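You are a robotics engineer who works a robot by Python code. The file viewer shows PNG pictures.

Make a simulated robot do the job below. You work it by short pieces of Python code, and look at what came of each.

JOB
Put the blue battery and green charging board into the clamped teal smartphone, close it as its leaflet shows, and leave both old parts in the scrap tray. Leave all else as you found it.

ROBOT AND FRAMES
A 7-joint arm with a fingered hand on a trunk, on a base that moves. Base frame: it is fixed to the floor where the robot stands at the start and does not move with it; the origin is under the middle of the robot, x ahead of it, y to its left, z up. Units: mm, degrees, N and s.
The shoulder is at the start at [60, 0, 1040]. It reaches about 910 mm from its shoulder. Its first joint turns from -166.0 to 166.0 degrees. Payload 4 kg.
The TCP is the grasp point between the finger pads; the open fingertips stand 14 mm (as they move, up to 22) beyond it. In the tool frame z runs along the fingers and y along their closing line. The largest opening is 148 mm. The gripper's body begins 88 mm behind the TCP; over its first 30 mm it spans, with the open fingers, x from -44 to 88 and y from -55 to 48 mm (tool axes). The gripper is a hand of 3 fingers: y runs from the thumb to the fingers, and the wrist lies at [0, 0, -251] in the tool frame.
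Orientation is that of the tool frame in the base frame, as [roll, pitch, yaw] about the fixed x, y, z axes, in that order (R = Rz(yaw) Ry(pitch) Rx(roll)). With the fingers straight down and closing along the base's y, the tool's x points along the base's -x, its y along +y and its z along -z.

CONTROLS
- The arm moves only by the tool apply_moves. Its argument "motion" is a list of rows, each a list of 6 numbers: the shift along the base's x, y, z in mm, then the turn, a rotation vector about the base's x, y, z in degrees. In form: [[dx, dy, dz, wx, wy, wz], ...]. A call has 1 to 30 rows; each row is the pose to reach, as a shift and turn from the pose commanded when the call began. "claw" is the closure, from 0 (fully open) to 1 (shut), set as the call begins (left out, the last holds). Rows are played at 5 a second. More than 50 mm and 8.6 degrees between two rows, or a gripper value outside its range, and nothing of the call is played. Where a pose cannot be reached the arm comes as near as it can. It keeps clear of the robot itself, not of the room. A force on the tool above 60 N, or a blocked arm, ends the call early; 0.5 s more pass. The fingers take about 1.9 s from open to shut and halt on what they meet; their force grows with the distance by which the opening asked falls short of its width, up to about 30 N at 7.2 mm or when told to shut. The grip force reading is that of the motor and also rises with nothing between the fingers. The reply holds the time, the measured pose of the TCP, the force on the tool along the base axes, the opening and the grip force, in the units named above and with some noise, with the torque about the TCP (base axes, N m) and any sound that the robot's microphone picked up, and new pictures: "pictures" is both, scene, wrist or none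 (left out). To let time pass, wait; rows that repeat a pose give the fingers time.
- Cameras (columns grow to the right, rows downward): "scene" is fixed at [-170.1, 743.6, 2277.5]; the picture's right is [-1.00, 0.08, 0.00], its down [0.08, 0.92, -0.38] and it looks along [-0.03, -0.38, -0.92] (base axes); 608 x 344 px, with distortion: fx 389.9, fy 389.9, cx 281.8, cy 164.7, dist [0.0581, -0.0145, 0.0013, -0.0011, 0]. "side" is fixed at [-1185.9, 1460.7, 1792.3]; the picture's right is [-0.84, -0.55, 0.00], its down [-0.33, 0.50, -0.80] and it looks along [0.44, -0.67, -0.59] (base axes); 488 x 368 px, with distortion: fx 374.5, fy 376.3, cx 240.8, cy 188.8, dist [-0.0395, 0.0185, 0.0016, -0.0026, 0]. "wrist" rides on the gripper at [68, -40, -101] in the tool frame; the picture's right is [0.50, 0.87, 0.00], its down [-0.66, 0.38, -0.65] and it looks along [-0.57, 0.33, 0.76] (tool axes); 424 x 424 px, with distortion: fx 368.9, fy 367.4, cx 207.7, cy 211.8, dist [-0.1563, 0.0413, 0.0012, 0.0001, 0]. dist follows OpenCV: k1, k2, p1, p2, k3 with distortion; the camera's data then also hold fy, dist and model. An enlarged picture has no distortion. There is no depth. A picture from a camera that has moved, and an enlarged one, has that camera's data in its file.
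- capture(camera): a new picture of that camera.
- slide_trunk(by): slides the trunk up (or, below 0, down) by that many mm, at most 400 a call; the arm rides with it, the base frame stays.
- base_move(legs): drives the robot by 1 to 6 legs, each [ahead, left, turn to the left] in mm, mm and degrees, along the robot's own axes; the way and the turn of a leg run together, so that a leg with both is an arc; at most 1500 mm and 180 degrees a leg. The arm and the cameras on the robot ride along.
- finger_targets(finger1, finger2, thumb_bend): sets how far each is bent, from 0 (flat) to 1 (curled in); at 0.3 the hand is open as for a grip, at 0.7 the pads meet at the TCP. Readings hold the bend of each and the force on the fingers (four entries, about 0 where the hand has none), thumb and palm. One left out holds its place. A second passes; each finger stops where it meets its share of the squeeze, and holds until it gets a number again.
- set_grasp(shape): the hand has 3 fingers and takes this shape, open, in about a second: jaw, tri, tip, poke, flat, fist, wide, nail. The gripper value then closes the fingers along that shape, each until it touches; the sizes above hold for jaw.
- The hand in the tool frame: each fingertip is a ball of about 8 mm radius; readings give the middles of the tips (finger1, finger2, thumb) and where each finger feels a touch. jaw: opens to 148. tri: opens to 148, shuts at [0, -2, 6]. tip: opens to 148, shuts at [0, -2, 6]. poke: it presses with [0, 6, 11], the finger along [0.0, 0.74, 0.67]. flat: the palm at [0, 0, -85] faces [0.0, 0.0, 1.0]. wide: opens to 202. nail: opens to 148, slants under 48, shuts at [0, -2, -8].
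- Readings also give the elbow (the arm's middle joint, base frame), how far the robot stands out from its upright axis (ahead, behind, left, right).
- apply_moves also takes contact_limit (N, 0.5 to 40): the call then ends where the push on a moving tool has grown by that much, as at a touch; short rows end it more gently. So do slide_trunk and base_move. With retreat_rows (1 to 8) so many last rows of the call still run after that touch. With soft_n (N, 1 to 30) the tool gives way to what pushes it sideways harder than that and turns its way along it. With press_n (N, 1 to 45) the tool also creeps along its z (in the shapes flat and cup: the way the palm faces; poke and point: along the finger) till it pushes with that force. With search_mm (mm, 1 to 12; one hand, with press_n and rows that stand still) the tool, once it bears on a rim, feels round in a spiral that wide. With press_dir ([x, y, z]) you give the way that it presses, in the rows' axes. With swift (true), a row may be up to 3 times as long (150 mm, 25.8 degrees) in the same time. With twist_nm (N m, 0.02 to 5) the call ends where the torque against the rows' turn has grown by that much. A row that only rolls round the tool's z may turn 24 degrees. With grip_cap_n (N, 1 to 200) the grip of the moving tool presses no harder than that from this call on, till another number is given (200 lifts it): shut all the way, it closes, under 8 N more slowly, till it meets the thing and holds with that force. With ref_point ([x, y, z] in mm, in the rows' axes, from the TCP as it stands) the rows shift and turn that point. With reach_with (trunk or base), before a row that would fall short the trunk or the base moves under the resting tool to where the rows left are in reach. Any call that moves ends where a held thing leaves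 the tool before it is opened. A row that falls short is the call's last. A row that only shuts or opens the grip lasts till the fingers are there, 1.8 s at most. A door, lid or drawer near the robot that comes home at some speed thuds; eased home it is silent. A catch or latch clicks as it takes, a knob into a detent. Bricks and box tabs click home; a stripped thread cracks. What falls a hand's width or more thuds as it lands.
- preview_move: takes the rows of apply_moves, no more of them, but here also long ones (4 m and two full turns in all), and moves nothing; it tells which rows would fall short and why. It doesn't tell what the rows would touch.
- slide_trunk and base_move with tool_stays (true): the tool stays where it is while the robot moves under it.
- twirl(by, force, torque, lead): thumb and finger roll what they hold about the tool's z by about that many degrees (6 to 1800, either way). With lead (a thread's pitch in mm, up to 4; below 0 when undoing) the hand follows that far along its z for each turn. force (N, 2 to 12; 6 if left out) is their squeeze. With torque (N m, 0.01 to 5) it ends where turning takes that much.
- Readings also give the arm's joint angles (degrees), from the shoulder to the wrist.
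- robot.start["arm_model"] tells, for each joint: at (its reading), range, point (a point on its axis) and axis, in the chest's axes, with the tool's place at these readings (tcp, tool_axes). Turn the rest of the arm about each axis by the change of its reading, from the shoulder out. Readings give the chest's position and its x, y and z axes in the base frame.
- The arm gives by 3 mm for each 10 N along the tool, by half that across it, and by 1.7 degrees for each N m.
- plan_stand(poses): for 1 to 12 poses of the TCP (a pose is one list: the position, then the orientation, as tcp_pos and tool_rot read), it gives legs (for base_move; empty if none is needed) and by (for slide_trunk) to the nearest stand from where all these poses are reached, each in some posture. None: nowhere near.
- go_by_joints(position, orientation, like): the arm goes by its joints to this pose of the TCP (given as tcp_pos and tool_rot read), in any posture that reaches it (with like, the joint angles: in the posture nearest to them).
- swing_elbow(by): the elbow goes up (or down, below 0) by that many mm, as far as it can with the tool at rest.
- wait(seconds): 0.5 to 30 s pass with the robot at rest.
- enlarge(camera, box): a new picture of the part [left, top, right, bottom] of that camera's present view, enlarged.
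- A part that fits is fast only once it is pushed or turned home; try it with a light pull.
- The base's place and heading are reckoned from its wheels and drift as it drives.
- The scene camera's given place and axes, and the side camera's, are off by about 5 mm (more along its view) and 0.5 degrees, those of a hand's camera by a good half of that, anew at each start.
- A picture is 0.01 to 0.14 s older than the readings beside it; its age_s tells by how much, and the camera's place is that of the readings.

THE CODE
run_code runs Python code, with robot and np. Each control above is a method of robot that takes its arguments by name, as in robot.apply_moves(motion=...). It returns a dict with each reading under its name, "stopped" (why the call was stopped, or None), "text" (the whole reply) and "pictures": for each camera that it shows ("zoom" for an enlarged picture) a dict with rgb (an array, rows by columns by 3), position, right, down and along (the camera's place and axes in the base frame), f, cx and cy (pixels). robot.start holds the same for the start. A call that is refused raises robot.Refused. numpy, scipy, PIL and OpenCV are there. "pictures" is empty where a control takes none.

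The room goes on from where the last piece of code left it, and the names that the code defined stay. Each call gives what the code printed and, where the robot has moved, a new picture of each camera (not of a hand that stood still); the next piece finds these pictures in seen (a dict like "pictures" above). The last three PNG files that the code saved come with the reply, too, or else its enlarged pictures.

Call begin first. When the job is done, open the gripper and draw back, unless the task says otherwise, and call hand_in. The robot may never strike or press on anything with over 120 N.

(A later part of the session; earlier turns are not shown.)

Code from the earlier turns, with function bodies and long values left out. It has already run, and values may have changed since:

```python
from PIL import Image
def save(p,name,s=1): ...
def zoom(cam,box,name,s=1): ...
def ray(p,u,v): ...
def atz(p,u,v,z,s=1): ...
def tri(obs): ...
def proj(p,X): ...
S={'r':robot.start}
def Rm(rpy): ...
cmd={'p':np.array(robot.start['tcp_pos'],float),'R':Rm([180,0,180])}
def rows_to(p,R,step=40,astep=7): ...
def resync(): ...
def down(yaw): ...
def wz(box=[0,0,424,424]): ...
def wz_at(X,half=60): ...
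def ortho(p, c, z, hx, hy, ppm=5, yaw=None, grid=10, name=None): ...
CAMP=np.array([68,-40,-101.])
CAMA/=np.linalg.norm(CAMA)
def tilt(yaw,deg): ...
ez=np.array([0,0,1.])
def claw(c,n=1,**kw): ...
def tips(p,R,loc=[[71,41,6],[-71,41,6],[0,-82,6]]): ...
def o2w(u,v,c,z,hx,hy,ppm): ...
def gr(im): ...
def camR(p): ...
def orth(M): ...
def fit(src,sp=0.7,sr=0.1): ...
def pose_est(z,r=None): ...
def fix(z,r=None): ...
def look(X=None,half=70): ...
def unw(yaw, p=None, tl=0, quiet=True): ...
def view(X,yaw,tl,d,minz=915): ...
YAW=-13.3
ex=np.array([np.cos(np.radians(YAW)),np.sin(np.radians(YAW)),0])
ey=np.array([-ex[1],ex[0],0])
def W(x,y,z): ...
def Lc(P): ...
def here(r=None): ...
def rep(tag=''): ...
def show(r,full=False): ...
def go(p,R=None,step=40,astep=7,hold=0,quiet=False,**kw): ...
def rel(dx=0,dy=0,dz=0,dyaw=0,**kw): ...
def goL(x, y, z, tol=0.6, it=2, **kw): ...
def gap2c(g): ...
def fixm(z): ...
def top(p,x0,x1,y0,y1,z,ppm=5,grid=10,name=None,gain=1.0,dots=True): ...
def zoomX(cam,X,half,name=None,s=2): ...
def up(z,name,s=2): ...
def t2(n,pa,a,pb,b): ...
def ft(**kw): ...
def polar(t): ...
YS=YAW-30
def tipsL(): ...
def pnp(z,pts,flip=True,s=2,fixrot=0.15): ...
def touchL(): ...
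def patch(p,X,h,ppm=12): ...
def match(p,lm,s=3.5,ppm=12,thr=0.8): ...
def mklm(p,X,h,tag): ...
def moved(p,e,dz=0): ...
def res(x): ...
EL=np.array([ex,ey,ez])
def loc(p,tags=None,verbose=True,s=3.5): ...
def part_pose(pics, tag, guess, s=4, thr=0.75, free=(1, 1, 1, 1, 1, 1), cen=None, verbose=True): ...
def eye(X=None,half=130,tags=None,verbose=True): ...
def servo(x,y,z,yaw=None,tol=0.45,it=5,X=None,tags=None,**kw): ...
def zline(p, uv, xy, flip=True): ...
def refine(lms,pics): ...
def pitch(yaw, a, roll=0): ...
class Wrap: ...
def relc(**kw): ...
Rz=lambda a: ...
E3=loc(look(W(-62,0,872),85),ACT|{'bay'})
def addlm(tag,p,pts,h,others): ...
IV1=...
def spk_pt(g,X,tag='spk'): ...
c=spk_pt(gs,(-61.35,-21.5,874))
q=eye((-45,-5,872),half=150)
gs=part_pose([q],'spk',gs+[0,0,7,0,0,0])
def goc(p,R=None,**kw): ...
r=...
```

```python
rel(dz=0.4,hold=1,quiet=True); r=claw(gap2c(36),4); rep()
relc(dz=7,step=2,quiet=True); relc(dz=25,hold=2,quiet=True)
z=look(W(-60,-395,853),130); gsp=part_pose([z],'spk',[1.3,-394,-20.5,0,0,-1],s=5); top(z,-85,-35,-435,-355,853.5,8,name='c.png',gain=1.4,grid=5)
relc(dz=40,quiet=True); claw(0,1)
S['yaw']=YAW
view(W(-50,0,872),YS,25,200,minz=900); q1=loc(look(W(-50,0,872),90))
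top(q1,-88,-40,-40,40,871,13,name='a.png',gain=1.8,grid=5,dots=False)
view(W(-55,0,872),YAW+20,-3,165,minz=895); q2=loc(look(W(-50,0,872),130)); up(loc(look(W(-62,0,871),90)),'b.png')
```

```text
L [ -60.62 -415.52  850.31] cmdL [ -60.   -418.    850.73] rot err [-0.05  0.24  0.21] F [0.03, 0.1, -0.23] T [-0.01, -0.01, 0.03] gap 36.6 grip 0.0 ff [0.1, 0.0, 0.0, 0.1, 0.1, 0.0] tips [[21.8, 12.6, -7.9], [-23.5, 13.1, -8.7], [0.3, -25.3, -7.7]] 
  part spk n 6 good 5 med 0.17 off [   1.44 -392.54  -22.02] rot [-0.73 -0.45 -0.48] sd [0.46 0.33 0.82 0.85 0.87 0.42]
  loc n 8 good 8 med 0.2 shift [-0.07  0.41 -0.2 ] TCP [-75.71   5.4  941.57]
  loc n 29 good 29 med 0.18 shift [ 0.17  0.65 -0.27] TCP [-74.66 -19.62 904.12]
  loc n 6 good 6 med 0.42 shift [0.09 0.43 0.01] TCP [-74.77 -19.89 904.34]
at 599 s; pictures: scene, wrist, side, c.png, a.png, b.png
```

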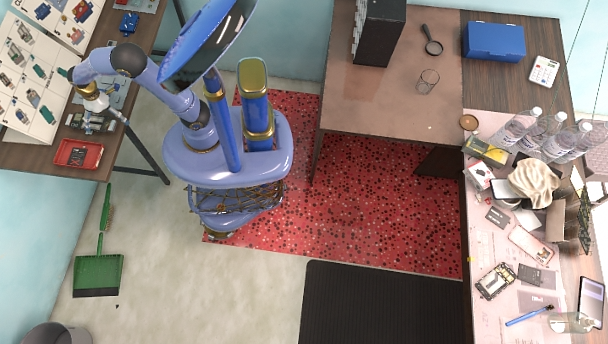

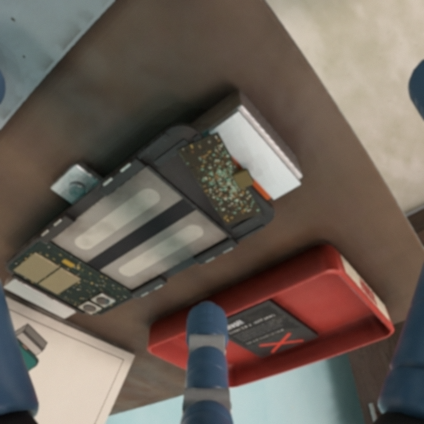

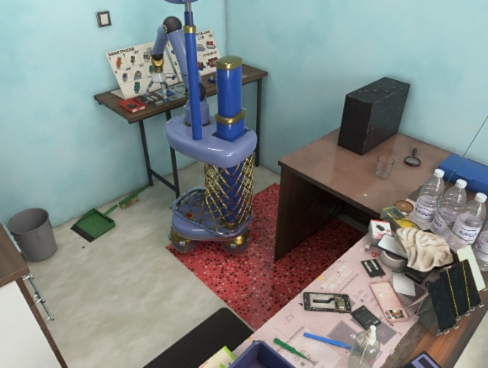

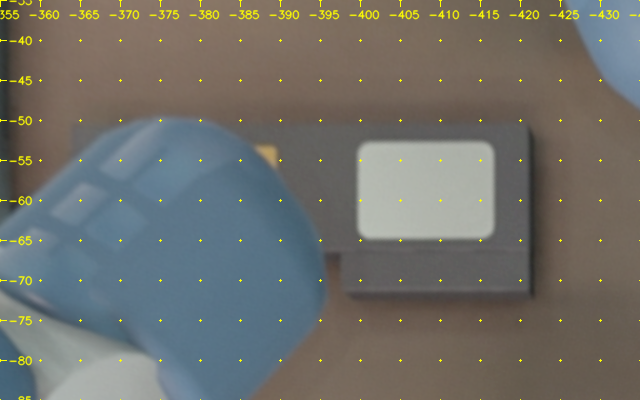

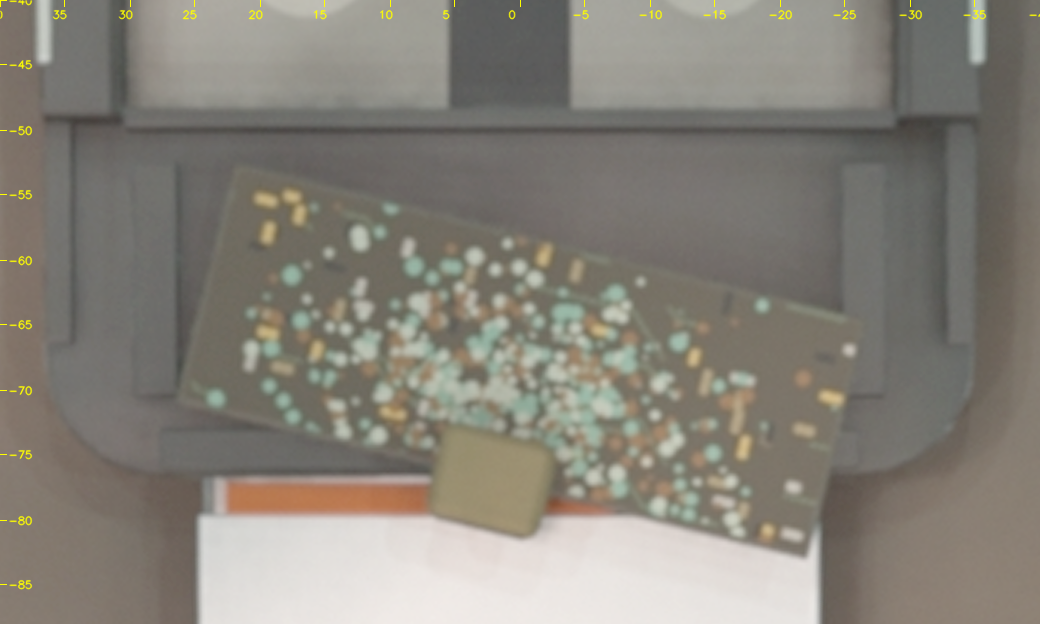

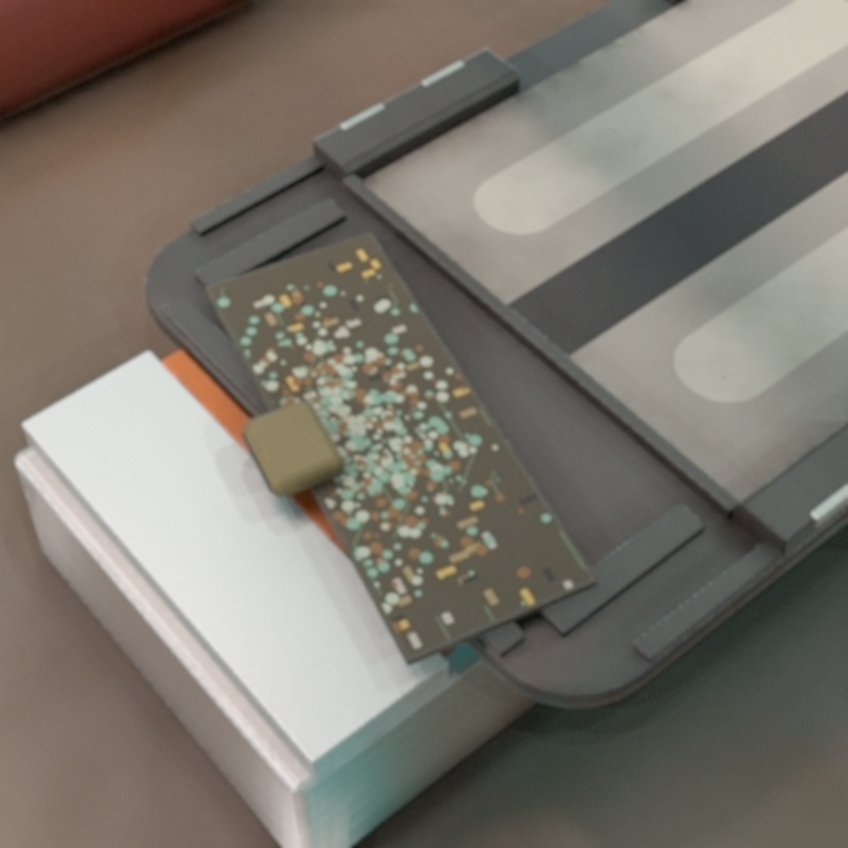

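```python
SPK_XY=(-60.3,-392.3)
def fromtop(p,x1,y1,z,ppm,u,v): return proj(p,W(x1-(v+.5)/ppm,y1-(u+.5)/ppm,z))[0]
q3=loc(look(W(-62,0,871),90))
for n,a,b in [('far-left',(238,166),(374,234)),('near-left',(180,400),(206,286)),('near-right',(808,556),(410,661)),('far-right',(862,322),(595,580)),('usb',(492,482),(288,447))]:
    u,v=fromtop(q1,-40,40,871,13,*a); print(n,Lc(tri([(q1,u,v),(q3,847-b[0],847-b[1],2)])[0]))
rel(dz=10,quiet=True)
claw(gap2c(40),6); r=claw(gap2c(17),4)
unw(YAW-14,W(-76.9,2.1,890)); print(S['r']['finger_gap'],polar(S['r']['fingertips']))
q=servo(-76.9,2.1,880,YAW-14,X=(-45,0,872),it=2)
rel(dz=-4,step=2,hold=1,quiet=True,contact_limit=2)
q=servo(-76.9,2.1,872.8,None,X=(-45,0,872),contact_limit=1.5,it=4,tol=0.4); rep(); print(touchL())
up(look(W(-76,2,872),80),'a.png')
```

```text
loc n 6 good 6 med 0.39 shift [0.08 0.4  0.03] TCP [-74.77 -19.91 904.37]
far-left [-52.6   21.53 871.22]
near-left [-71.03  26.01 872.12]
near-right [-82.82 -22.14 871.45]
far-right [-64.77 -26.35 871.26]
usb [-77.63   2.22 873.57]
17.2 [(16.8, -8.3), (16.4, -7.5), (15.9, -8.1)]
  servo 2 TCP [-77.27   2.59 879.23] rot [-0.07  0.01  0.07]
 L [-76.45   0.41 872.44] cmdL [-75.28  -1.55 871.6 ] rot err [-0.11  0.07  0.03] F [0.26, -0.41, 0.31] T [-0.04, 0.02, -0.01] gap 17.4 grip 0.0 ff [0.0, 0.2, 0.0, 0.0, 0.5, 0.0] tips [[15.0, 7.5, -8.3], [-13.6, 9.2, -7.5], [0.0, -15.9, -8.1]] STOP stopped in row 3: the force on the tool changed by as much as was asked; the commanded pose now lies on the row's line, as far along as the tool got
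    touch [None, None, [-0.2, -15.7, -0.2]]
    stopped in row 3 the force on the tool changed by as much as was asked; the commanded pose now lies on the row's line, as far along as the tool got
  servo 0 TCP [-76.87   0.86 872.14] rot [-0.09  0.    0.07]
 L [-76.45   0.41 872.44] cmdL [-75.28  -1.55 871.6 ] rot err [-0.11  0.07  0.03] F [0.26, -0.41, 0.31] T [-0.04, 0.02, -0.01] gap 17.4 grip 0.0 ff [0.0, 0.2, 0.0, 0.0, 0.5, 0.0] tips [[15.0, 7.5, -8.3], [-13.6, 9.2, -7.5], [0.0, -15.9, -8.1]] STOP stopped in row 3: the force on the tool changed by as much as was asked; the commanded pose now lies on the row's line, as far along as the tool got
    touch [None, None, [-0.2, -15.7, -0.2]]
    stopped in row 3 the force on the tool changed by as much as was asked; the commanded pose now lies on the row's line, as far along as the tool got
[None, None, [-80.0, -14.9, 872.7]]
at 611 s; pictures: scene, wrist, side, a.png
```

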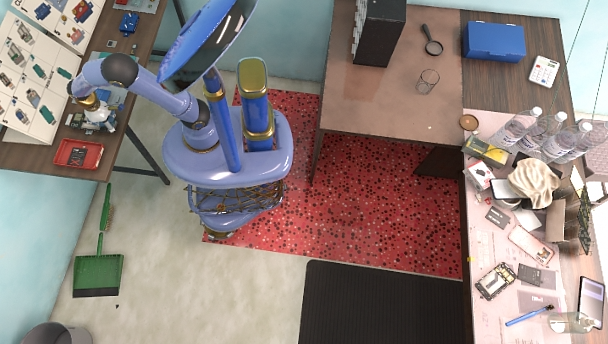

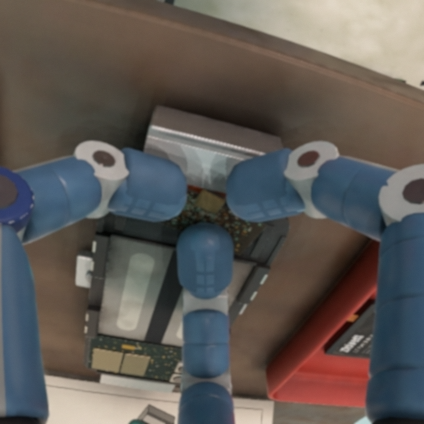

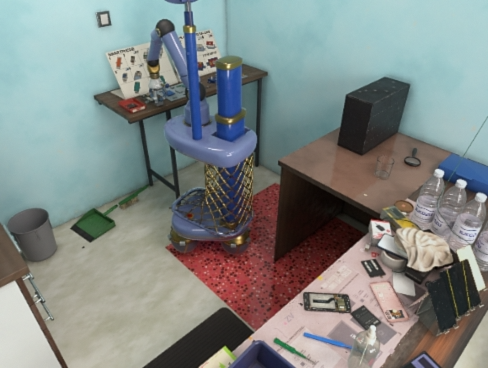

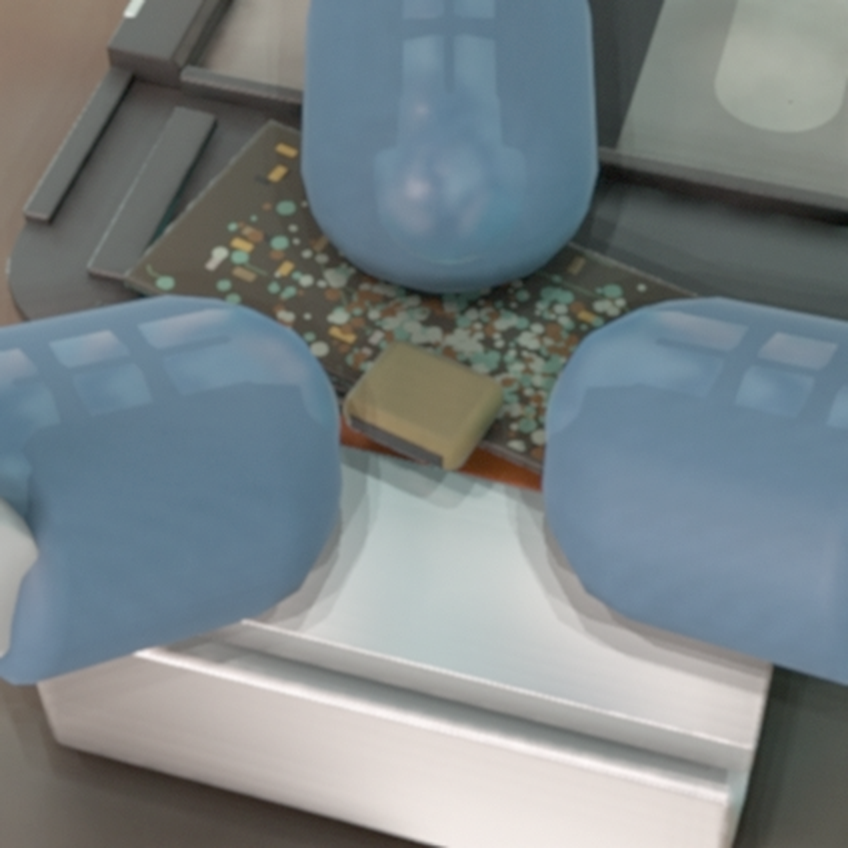

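```python
rel(dy=1.2,dx=-0.2,dz=0.6,hold=2); q=eye((-45,0,872))
r=claw(1,8,grip_cap_n=3); rep(); print(touchL())
show(robot.wait(seconds=0.7)); print(touchL())
up(look(W(-76,2,872),80),'a.png')
r=rel(dz=6,step=1.2,hold=2); print(touchL())
up(look(W(-72,2,878),110),'b.png')
```

```text
L [-75.82   1.89 873.04] cmdL [-75.48  -0.35 872.2 ] rot err [-0.13  0.05  0.05] F [-0.26, -0.2, -0.08] T [-0.06, 0.01, 0.04] gap 17.1 grip 0.1 ff [0.0, 0.1, 0.0, 0.0, 0.0, 0.0] tips [[15.0, 7.5, -8.3], [-13.6, 9.2, -7.5], [0.0, -15.9, -8.1]] 
  loc n 24 good 20 med 0.16 shift [-1.27  0.11 -0.1 ] TCP [-77.06   2.12 872.99]
 L [-75.81   1.85 873.14] cmdL [-75.48  -0.35 872.2 ] rot err [-0.13  0.05  0.05] F [0.09, 0.09, 0.61] T [0.01, 0.03, 0.01] gap 3.8 grip 3.4 ff [3.0, 2.8, 0.0, 0.0, 2.2, 0.0] tips [[9.3, 5.0, -7.5], [-9.2, 5.1, -8.1], [-0.4, -10.0, -7.8]] 
    touch [[4.2, 4.6, -1.4], [-3.8, 5.2, -1.1], [-0.2, -3.5, -1.7]]
[[-78.8, 7.3, 874.5], [-70.9, 6.0, 874.2], [-76.5, -1.6, 874.8]]
 L [-75.81   1.85 873.14] cmdL [-75.48  -0.35 872.2 ] rot err [-0.13  0.05  0.05] F [0.3, 0.2, 0.36] T [0.02, -0.02, 0.0] gap 3.8 grip 2.8 ff [3.2, 3.0, 0.0, 0.0, 2.1, 0.0] tips [[9.3, 5.0, -7.5], [-9.6, 5.1, -7.6], [-0.4, -10.0, -7.8]] 
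    touch [[4.3, 4.9, -1.0], [-3.8, 5.2, -0.7], [-0.4, -4.5, -2.0]]
[[-78.8, 7.6, 874.1], [-70.9, 6.0, 873.8], [-76.5, -2.6, 875.2]]
 L [-76.79   2.72 878.27] cmdL [-75.48  -0.35 878.2 ] rot err [-0.09  0.03  0.07] F [-0.16, -0.39, -0.4] T [-0.01, 0.01, 0.02] gap 4.2 grip 2.9 ff [3.1, 3.2, 0.0, 0.0, 2.0, 0.0] tips [[9.3, 5.0, -7.5], [-9.6, 5.1, -7.6], [0.0, -8.9, -8.3]] 
    touch [[4.0, 4.8, 0.0], [-4.1, 4.2, -1.3], [-1.8, -4.2, -0.9]]
[[-79.5, 8.3, 878.3], [-71.8, 5.8, 879.6], [-76.0, -1.8, 879.2]]
at 616 s; pictures: scene, wrist, side, a.png, b.png
```

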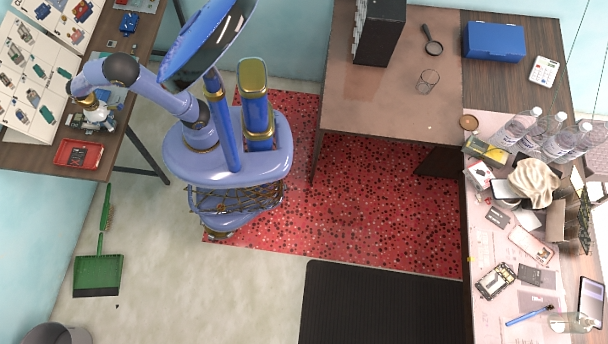

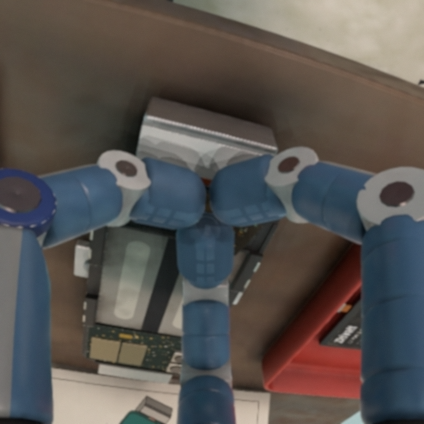

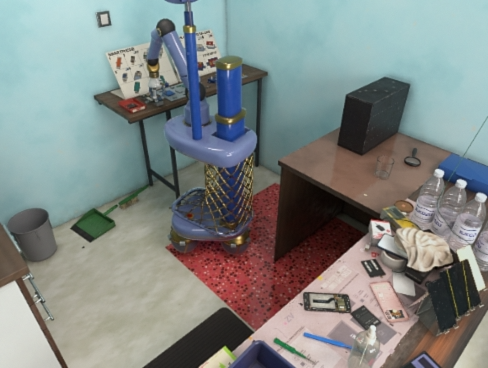

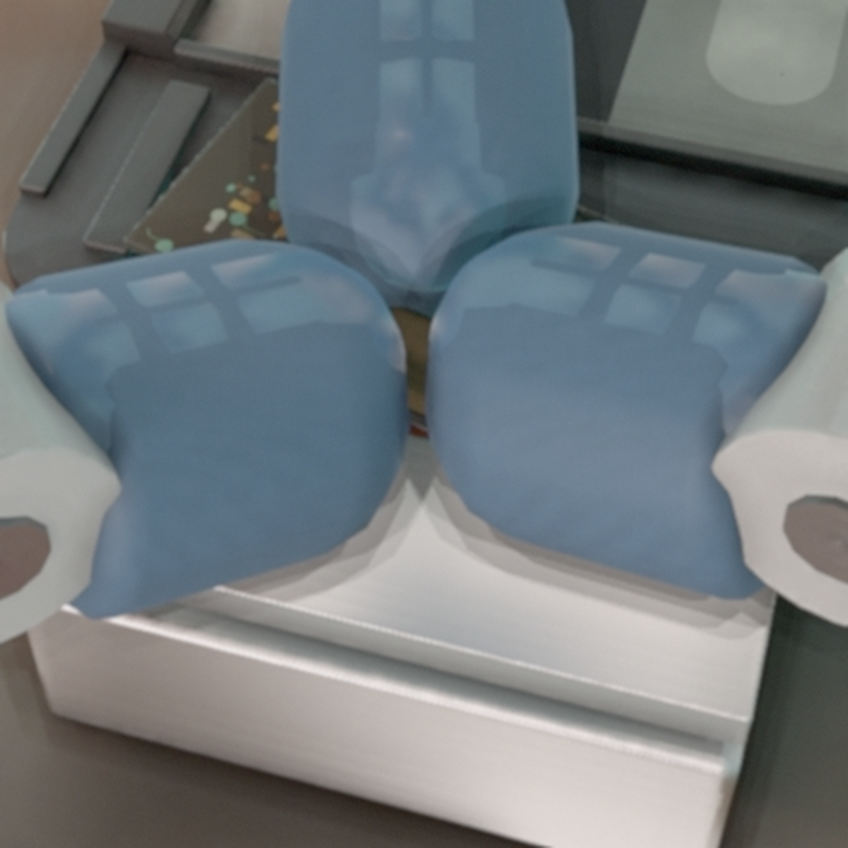

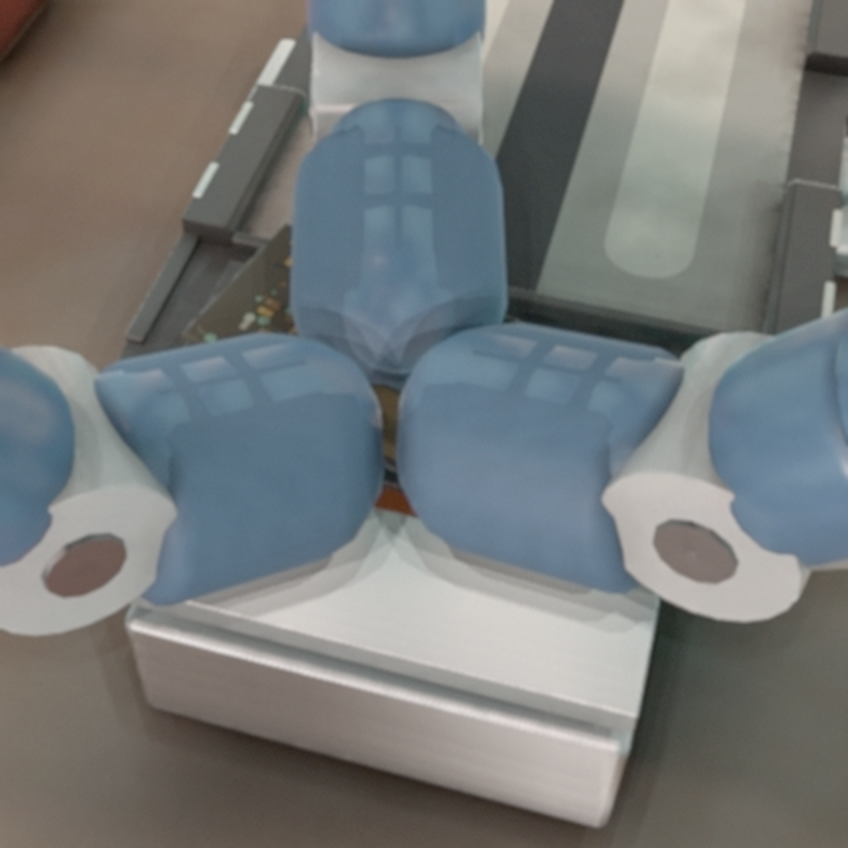

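```python
relc(dz=30,step=5,quiet=True)
zs_=zoomX('scene',W(25,100,870),60,None)
top(zs_,-90,130,20,240,872,3.5,name='b.png',grid=20)
r=goc(W(-50,140,905),down(YAW-30),step=14,hold=2)
S['yaw']=YAW-30
z=look(); top(z,-90,70,70,210,872,5,name='a.png',grid=10)
```

```text
L [-50.87 143.11 904.94] cmdL [-50. 140. 905.] rot err [-0.19  0.26  0.2 ] F [0.5, 0.02, -0.11] T [0.0, -0.02, 0.01] gap 3.8 grip 2.9 ff [2.9, 3.1, 0.1, 0.0, 1.7, 0.0] tips [[9.3, 5.0, -7.5], [-9.5, 4.5, -8.8], [0.4, -10.4, -7.1]] 
    touch [[4.1, 5.0, -1.6], [-4.5, 4.2, -1.5], [0.3, -4.7, -1.3]]
at 620 s; pictures: scene, wrist, side, b.png, a.png
```

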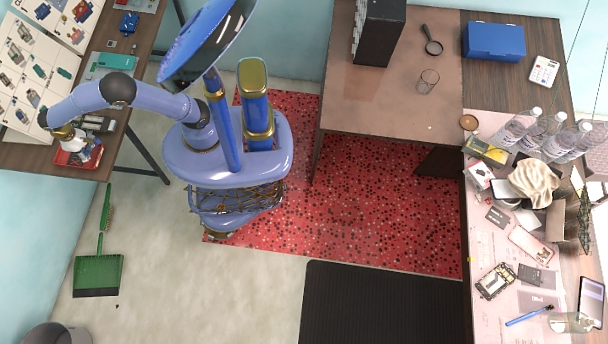

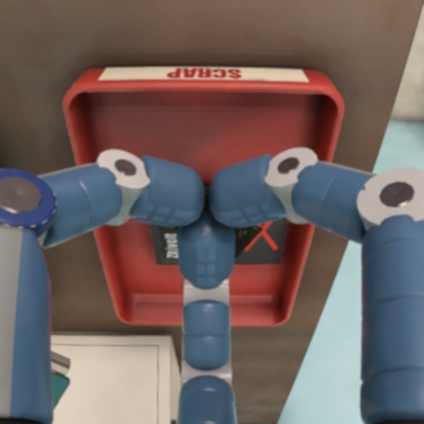

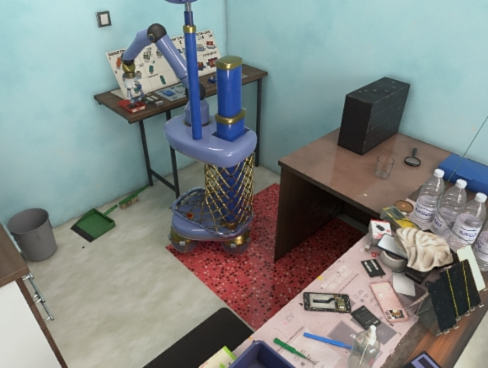

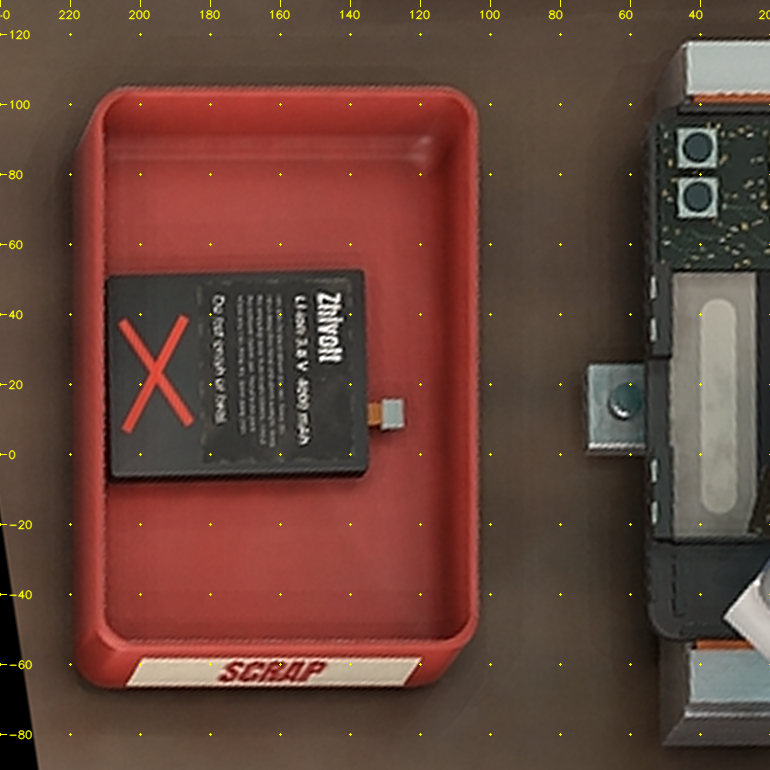

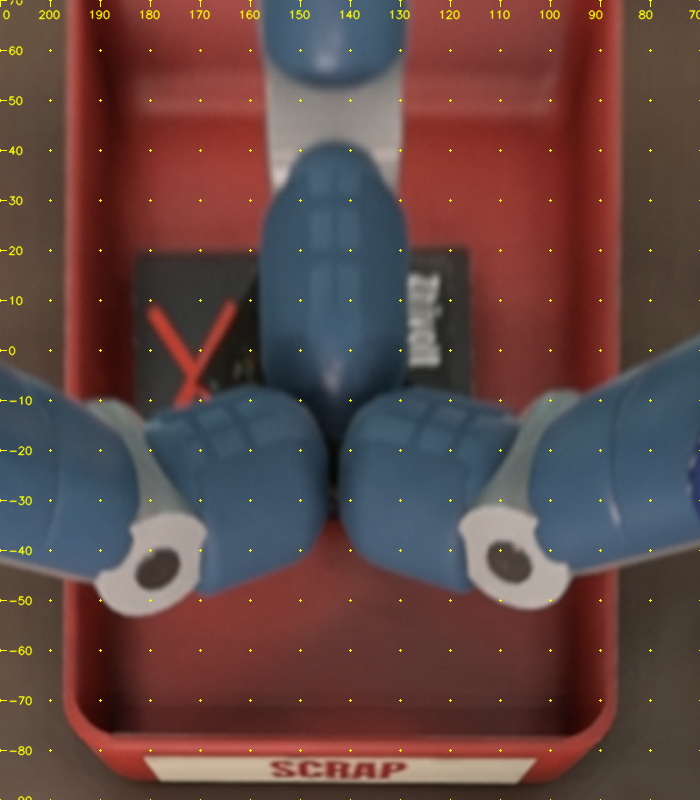

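```python
goc(cmd['p']+1.5*ex-1*ey-36*ez,step=6,quiet=True,contact_limit=2)
r=goc(cmd['p']-18*ez,step=1,contact_limit=1.2); print(touchL())
rel(dz=1,hold=1,quiet=True); r=claw(gap2c(13),3); rep()
relc(dz=10,step=3,quiet=True); relc(dz=45,quiet=True)
claw(0,4)
z=look(); top(z,-90,70,70,210,856,5,name='c.png',grid=10)
view(W(-50,0,872),YS,25,190,minz=898); K1=loc(look(W(-50,0,872),90))
K1b=loc(look(W(-62,0,870),75))
top(K1b,-82,-44,-40,40,870,13,name='a.png',gain=2.0,grid=5,dots=False)
view(W(-55,0,872),YAW+20,-3,165,minz=895); K2=loc(look(W(-50,0,872),130)); K2b=look(W(-62,0,871),80)
def same(p,ref):  # give p the corrected camera pose of ref (same instant)
    q=dict(p); q.update({k:ref[k] for k in('position','tp','tR')}); 
    q['right'],q['down'],q['along']=ref['right'],ref['down'],ref['along']; return q
K2b=same(K2b,K2); K1b=same(K1b,K1)
Image.fromarray((255*(K2b['rgb'][::-1,::-1]/255.)**(1/2.0)).astype(np.uint8)).resize((848,848),Image.LANCZOS).save('b.png')
```

```text
L [-49.93 141.8  855.63] cmdL [-48.5  139.   854.99] rot err [-0.17  0.19  0.21] F [0.3, -0.3, 0.9] T [-0.02, 0.02, -0.03] gap 4.5 grip 3.2 ff [2.1, 3.0, 0.0, 0.1, 3.6, 0.0] tips [[9.3, 5.0, -7.5], [-8.7, 5.0, -8.4], [-0.6, -10.1, -8.5]] STOP stopped in row 15: the force on the tool changed by as much as was asked; the commanded pose now lies on the row's line, as far along as the tool got
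    touch [[3.2, 4.4, -1.7], [-4.7, 5.3, -0.6], [-1.8, -4.9, -0.6]]
    stopped in row 15 the force on the tool changed by as much as was asked; the commanded pose now lies on the row's line, as far along as the tool got
[[-50.5, 147.2, 857.3], [-43.2, 144.1, 856.2], [-50.8, 136.7, 856.3]]
 L [-50.39 140.94 857.81] cmdL [-48.5  139.   855.99] rot err [-0.16  0.24  0.23] F [0.34, -0.06, -0.16] T [0.02, -0.01, 0.0] gap 12.5 grip 0.1 ff [0.4, 0.0, 0.0, 0.1, 0.0, 0.0] tips [[12.2, 7.9, -7.5], [-12.1, 7.1, -7.9], [-0.5, -14.0, -8.0]] 
    touch [[40.3, 15.5, -16.5], None, None]
  loc n 8 good 8 med 0.15 shift [-0.11  0.33 -0.03] TCP [-72.28   3.53 941.6 ]
  loc n 8 good 8 med 0.18 shift [-0.11  0.3  -0.03] TCP [-72.29   3.51 941.61]
  loc n 28 good 27 med 0.14 shift [-1.04  0.79 -0.68] TCP [-76.64 -21.16 905.94]
at 636 s; pictures: scene, wrist, side, c.png, a.png, b.png
```

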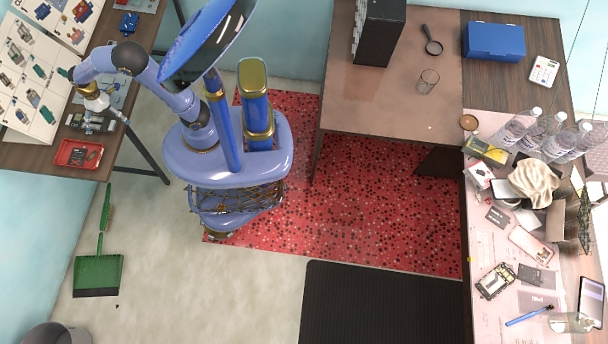

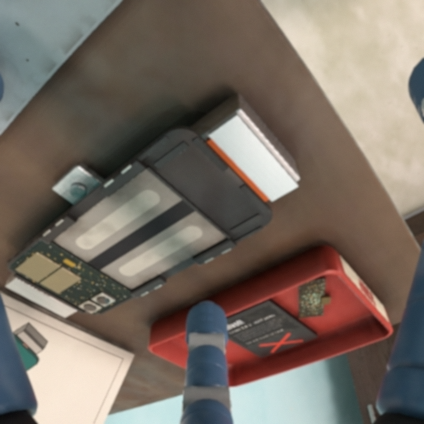

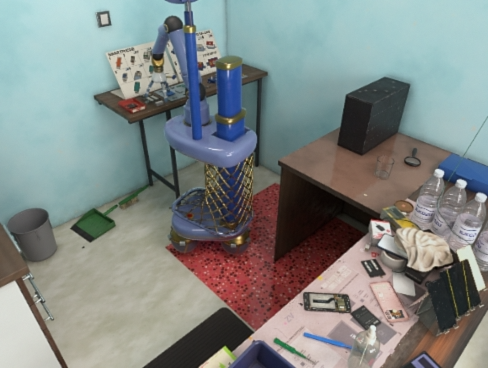

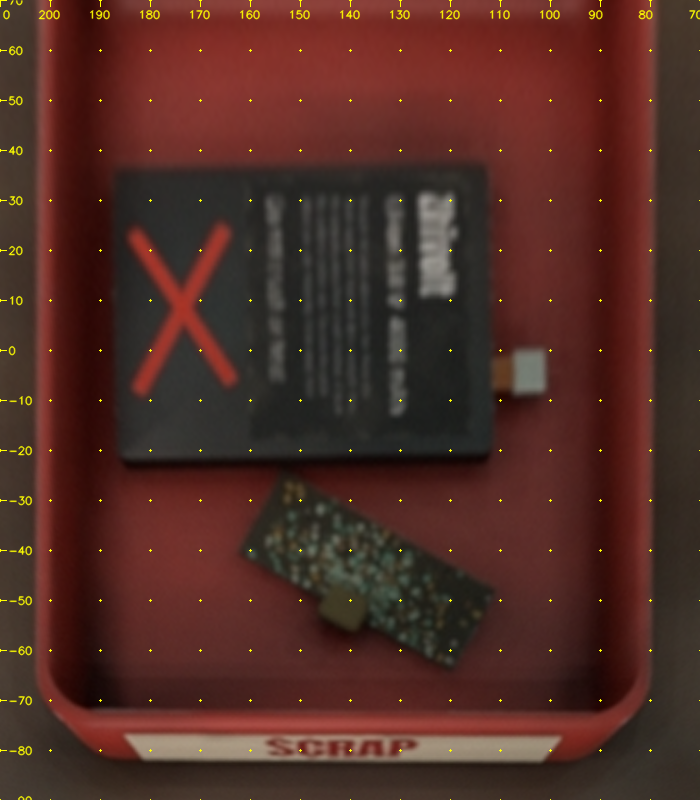

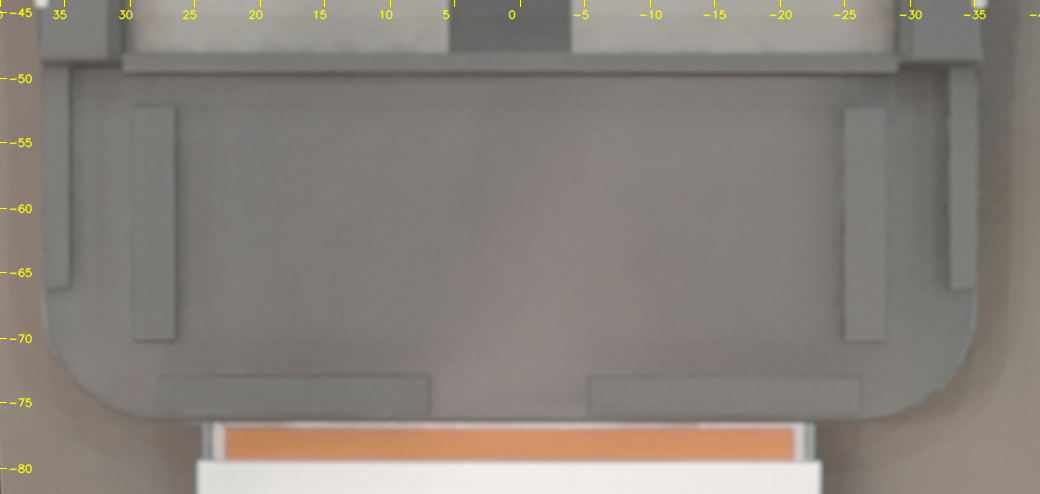

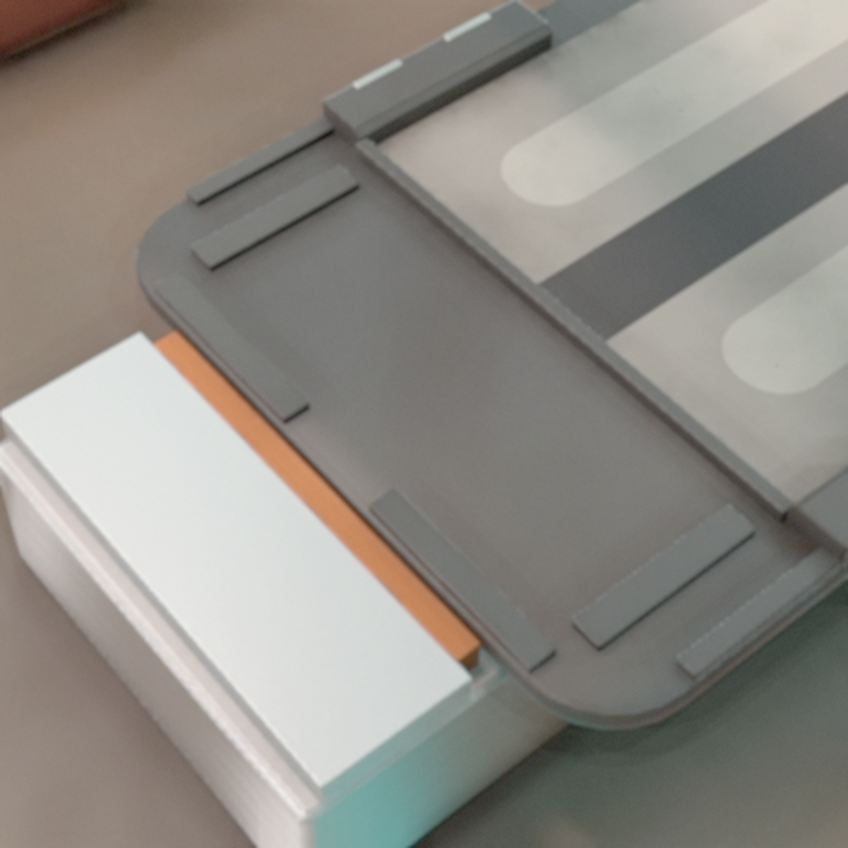

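```python
a=top(IV1,-80,-62,-10,12,873.0,24,gain=1.8,grid=2,dots=False)
b=top(E3,-80,-62,-10,12,873.0,24,gain=1.8,grid=2,dots=False)
Image.fromarray(np.hstack([a,b])).save('a.png')
rel(dz=40,quiet=True)
NBc=W(78,-270,854)
view(NBc,YS,20,215,minz=900); N1=look(NBc,62); N1w=look(NBc,200)
view(NBc,YAW+15,0,190,minz=895); N2=look(NBc,75); N2w=look()
a=top(N1,58,100,-300,-240,854,9,gain=1.4,grid=5,dots=False); b=top(N2,58,100,-300,-240,854,9,gain=1.4,grid=5,dots=False)
Image.fromarray(np.hstack([a,b])).save('b.png')
up(N2w,'c.png')
```

```text
at 641 s; pictures: scene, wrist, side, a.png, b.png, c.png
```

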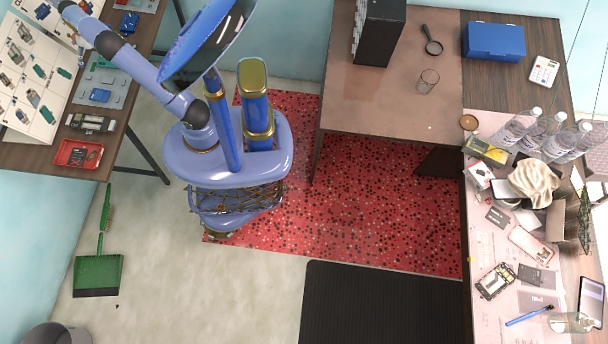

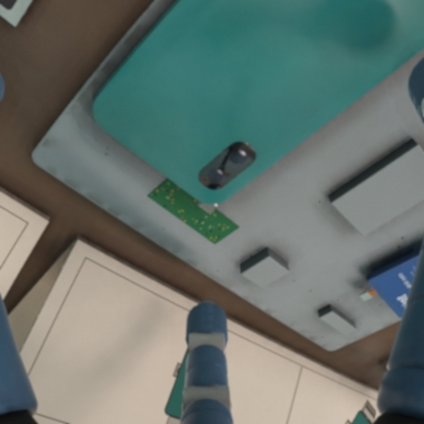

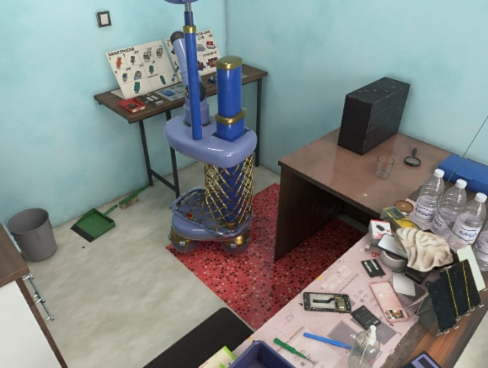

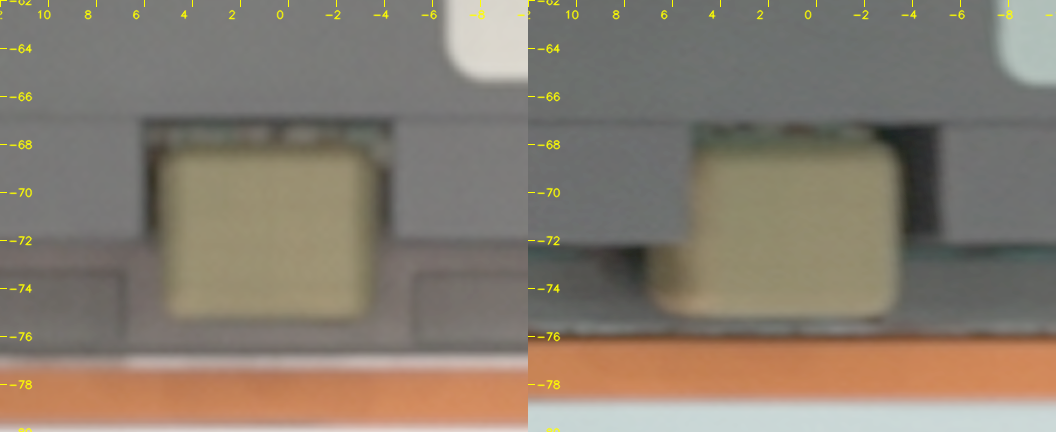

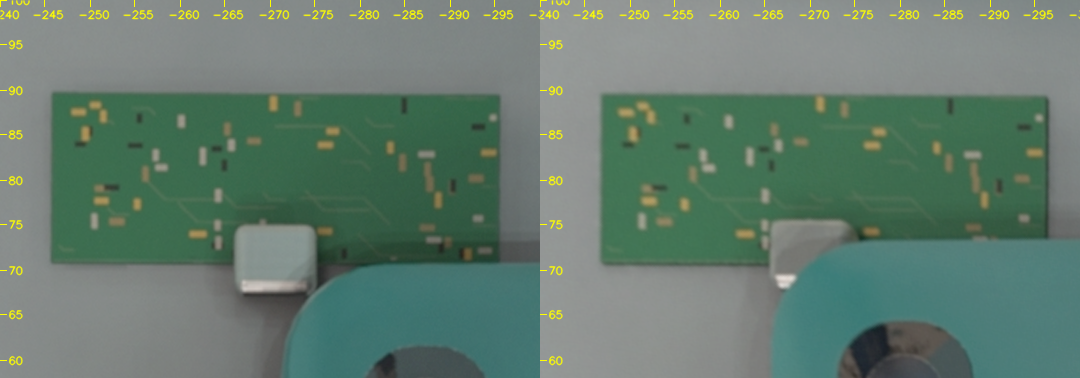

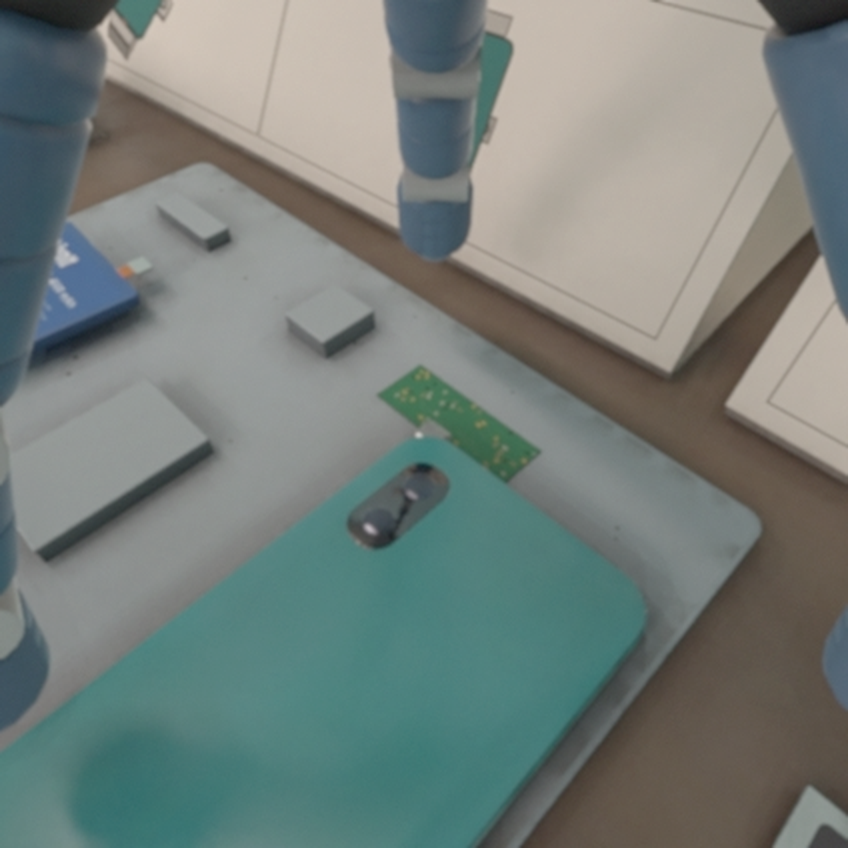

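```python
here()
```

```text
at 641 s; pictures: none, as the robot has not moved
```

```python
p,R=here(); print(Lc(p), S['yaw'], tipsL())
z=look(W(70,-270,854),110); up(z,'a.png')
zoomX('scene',W(20,-190,860),75,'b.png',2)
```

```text
[  42.89 -300.3   901.81] 1.6999999999999993 [[ -36.71 -278.81  896.36]
 [ 101.58 -242.4   895.72]
 [  63.49 -380.29  896.06]]
at 641 s; pictures: a.png, b.png
```

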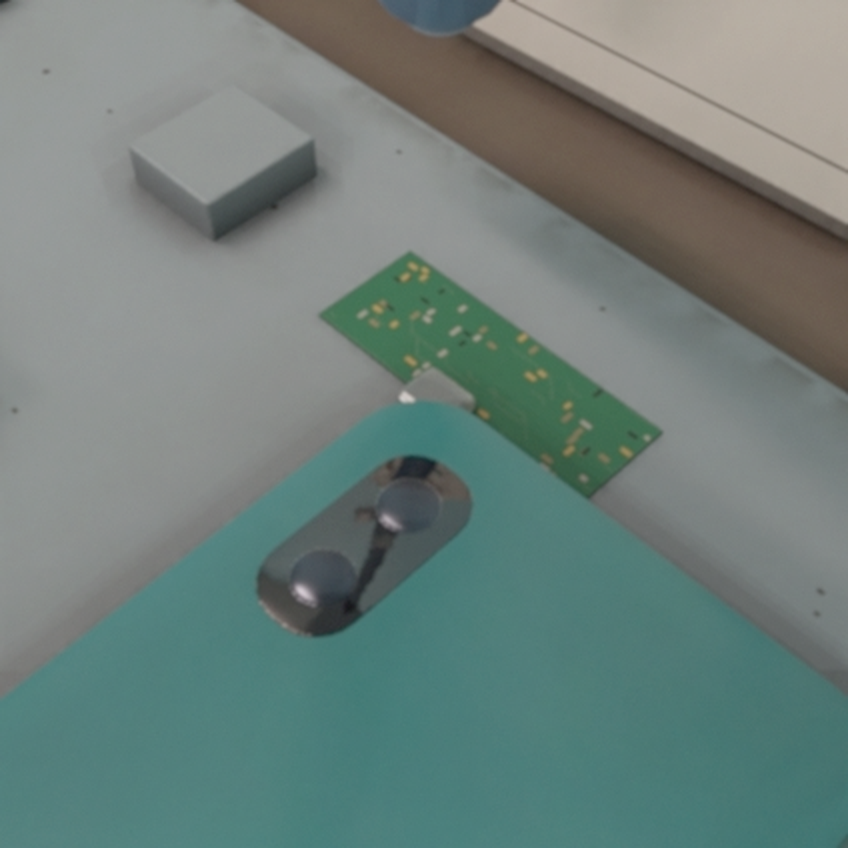

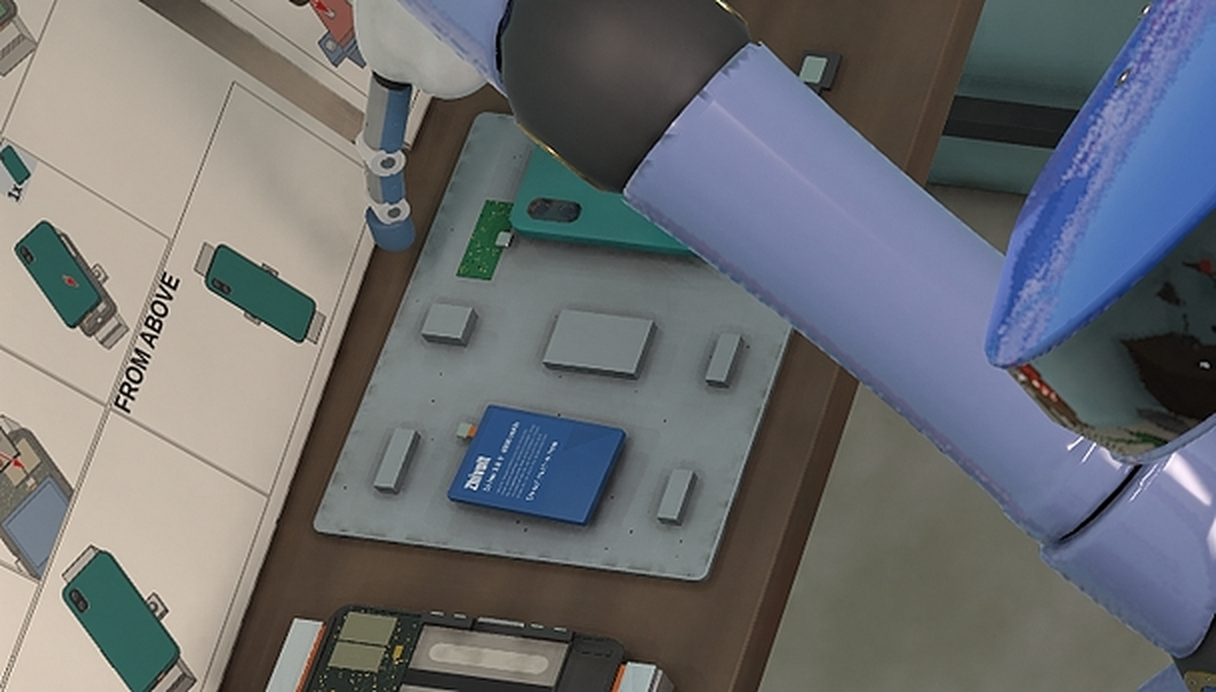

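```python
ims=[top(p,55,100,-305,-235,854,ppm=10,grid=5,dots=False,gain=1.3) for p in (N1,N2,look(W(80,-270,854),60))]
Image.fromarray(np.vstack(ims)).save('a.png')
for p in (N1,N2): print(Lc(p['position']), EL@p['along'])
print(CAMP,CAMA)
print([ (k) for k in S['r'].keys()])
```

```text
[  -1.09 -266.19 1057.78] [ 0.35  0.   -0.94]
[ -13.89 -355.99 1001.65] [ 0.46  0.46 -0.76]
[  68.  -40. -101.] [-0.57  0.33  0.76]
['stopped', 'text', 'time_s', 'tcp_pos', 'tool_rot', 'contact_force', 'mean force', 'wrist_torque', 'finger_gap', 'grip_force', 'shape', 'bend', 'finger forces', 'fingertips', 'joint angles', 'elbow', "joints allow a turn about the tool's z of", 'trunk travel left (down, up)', 'robot x, y, heading', 'stands out', 'chest position', 'chest axes', 'pictures']
at 641 s; pictures: a.png
```

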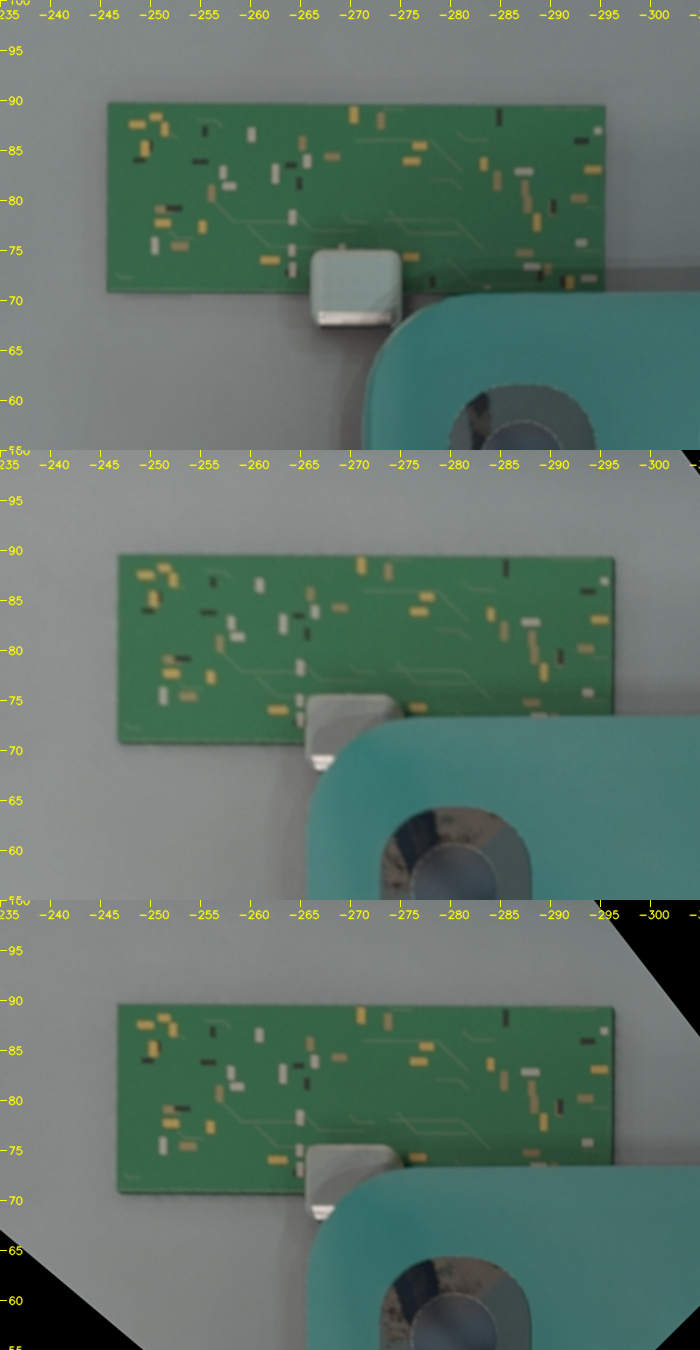

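```python
r=go(W(40,-270,935),quiet=True,hold=2)
P1=look(); up(P1,'a.png')
r=rel(dy=70,quiet=True,hold=3)
P2=look(); up(P2,'b.png')
print(Lc(P1['position']),Lc(P2['position']))
```

```text
[ -20.92 -325.18 1034.26] [ -18.55 -254.7  1036.61]
at 643 s; pictures: scene, wrist, side, a.png, b.png
```

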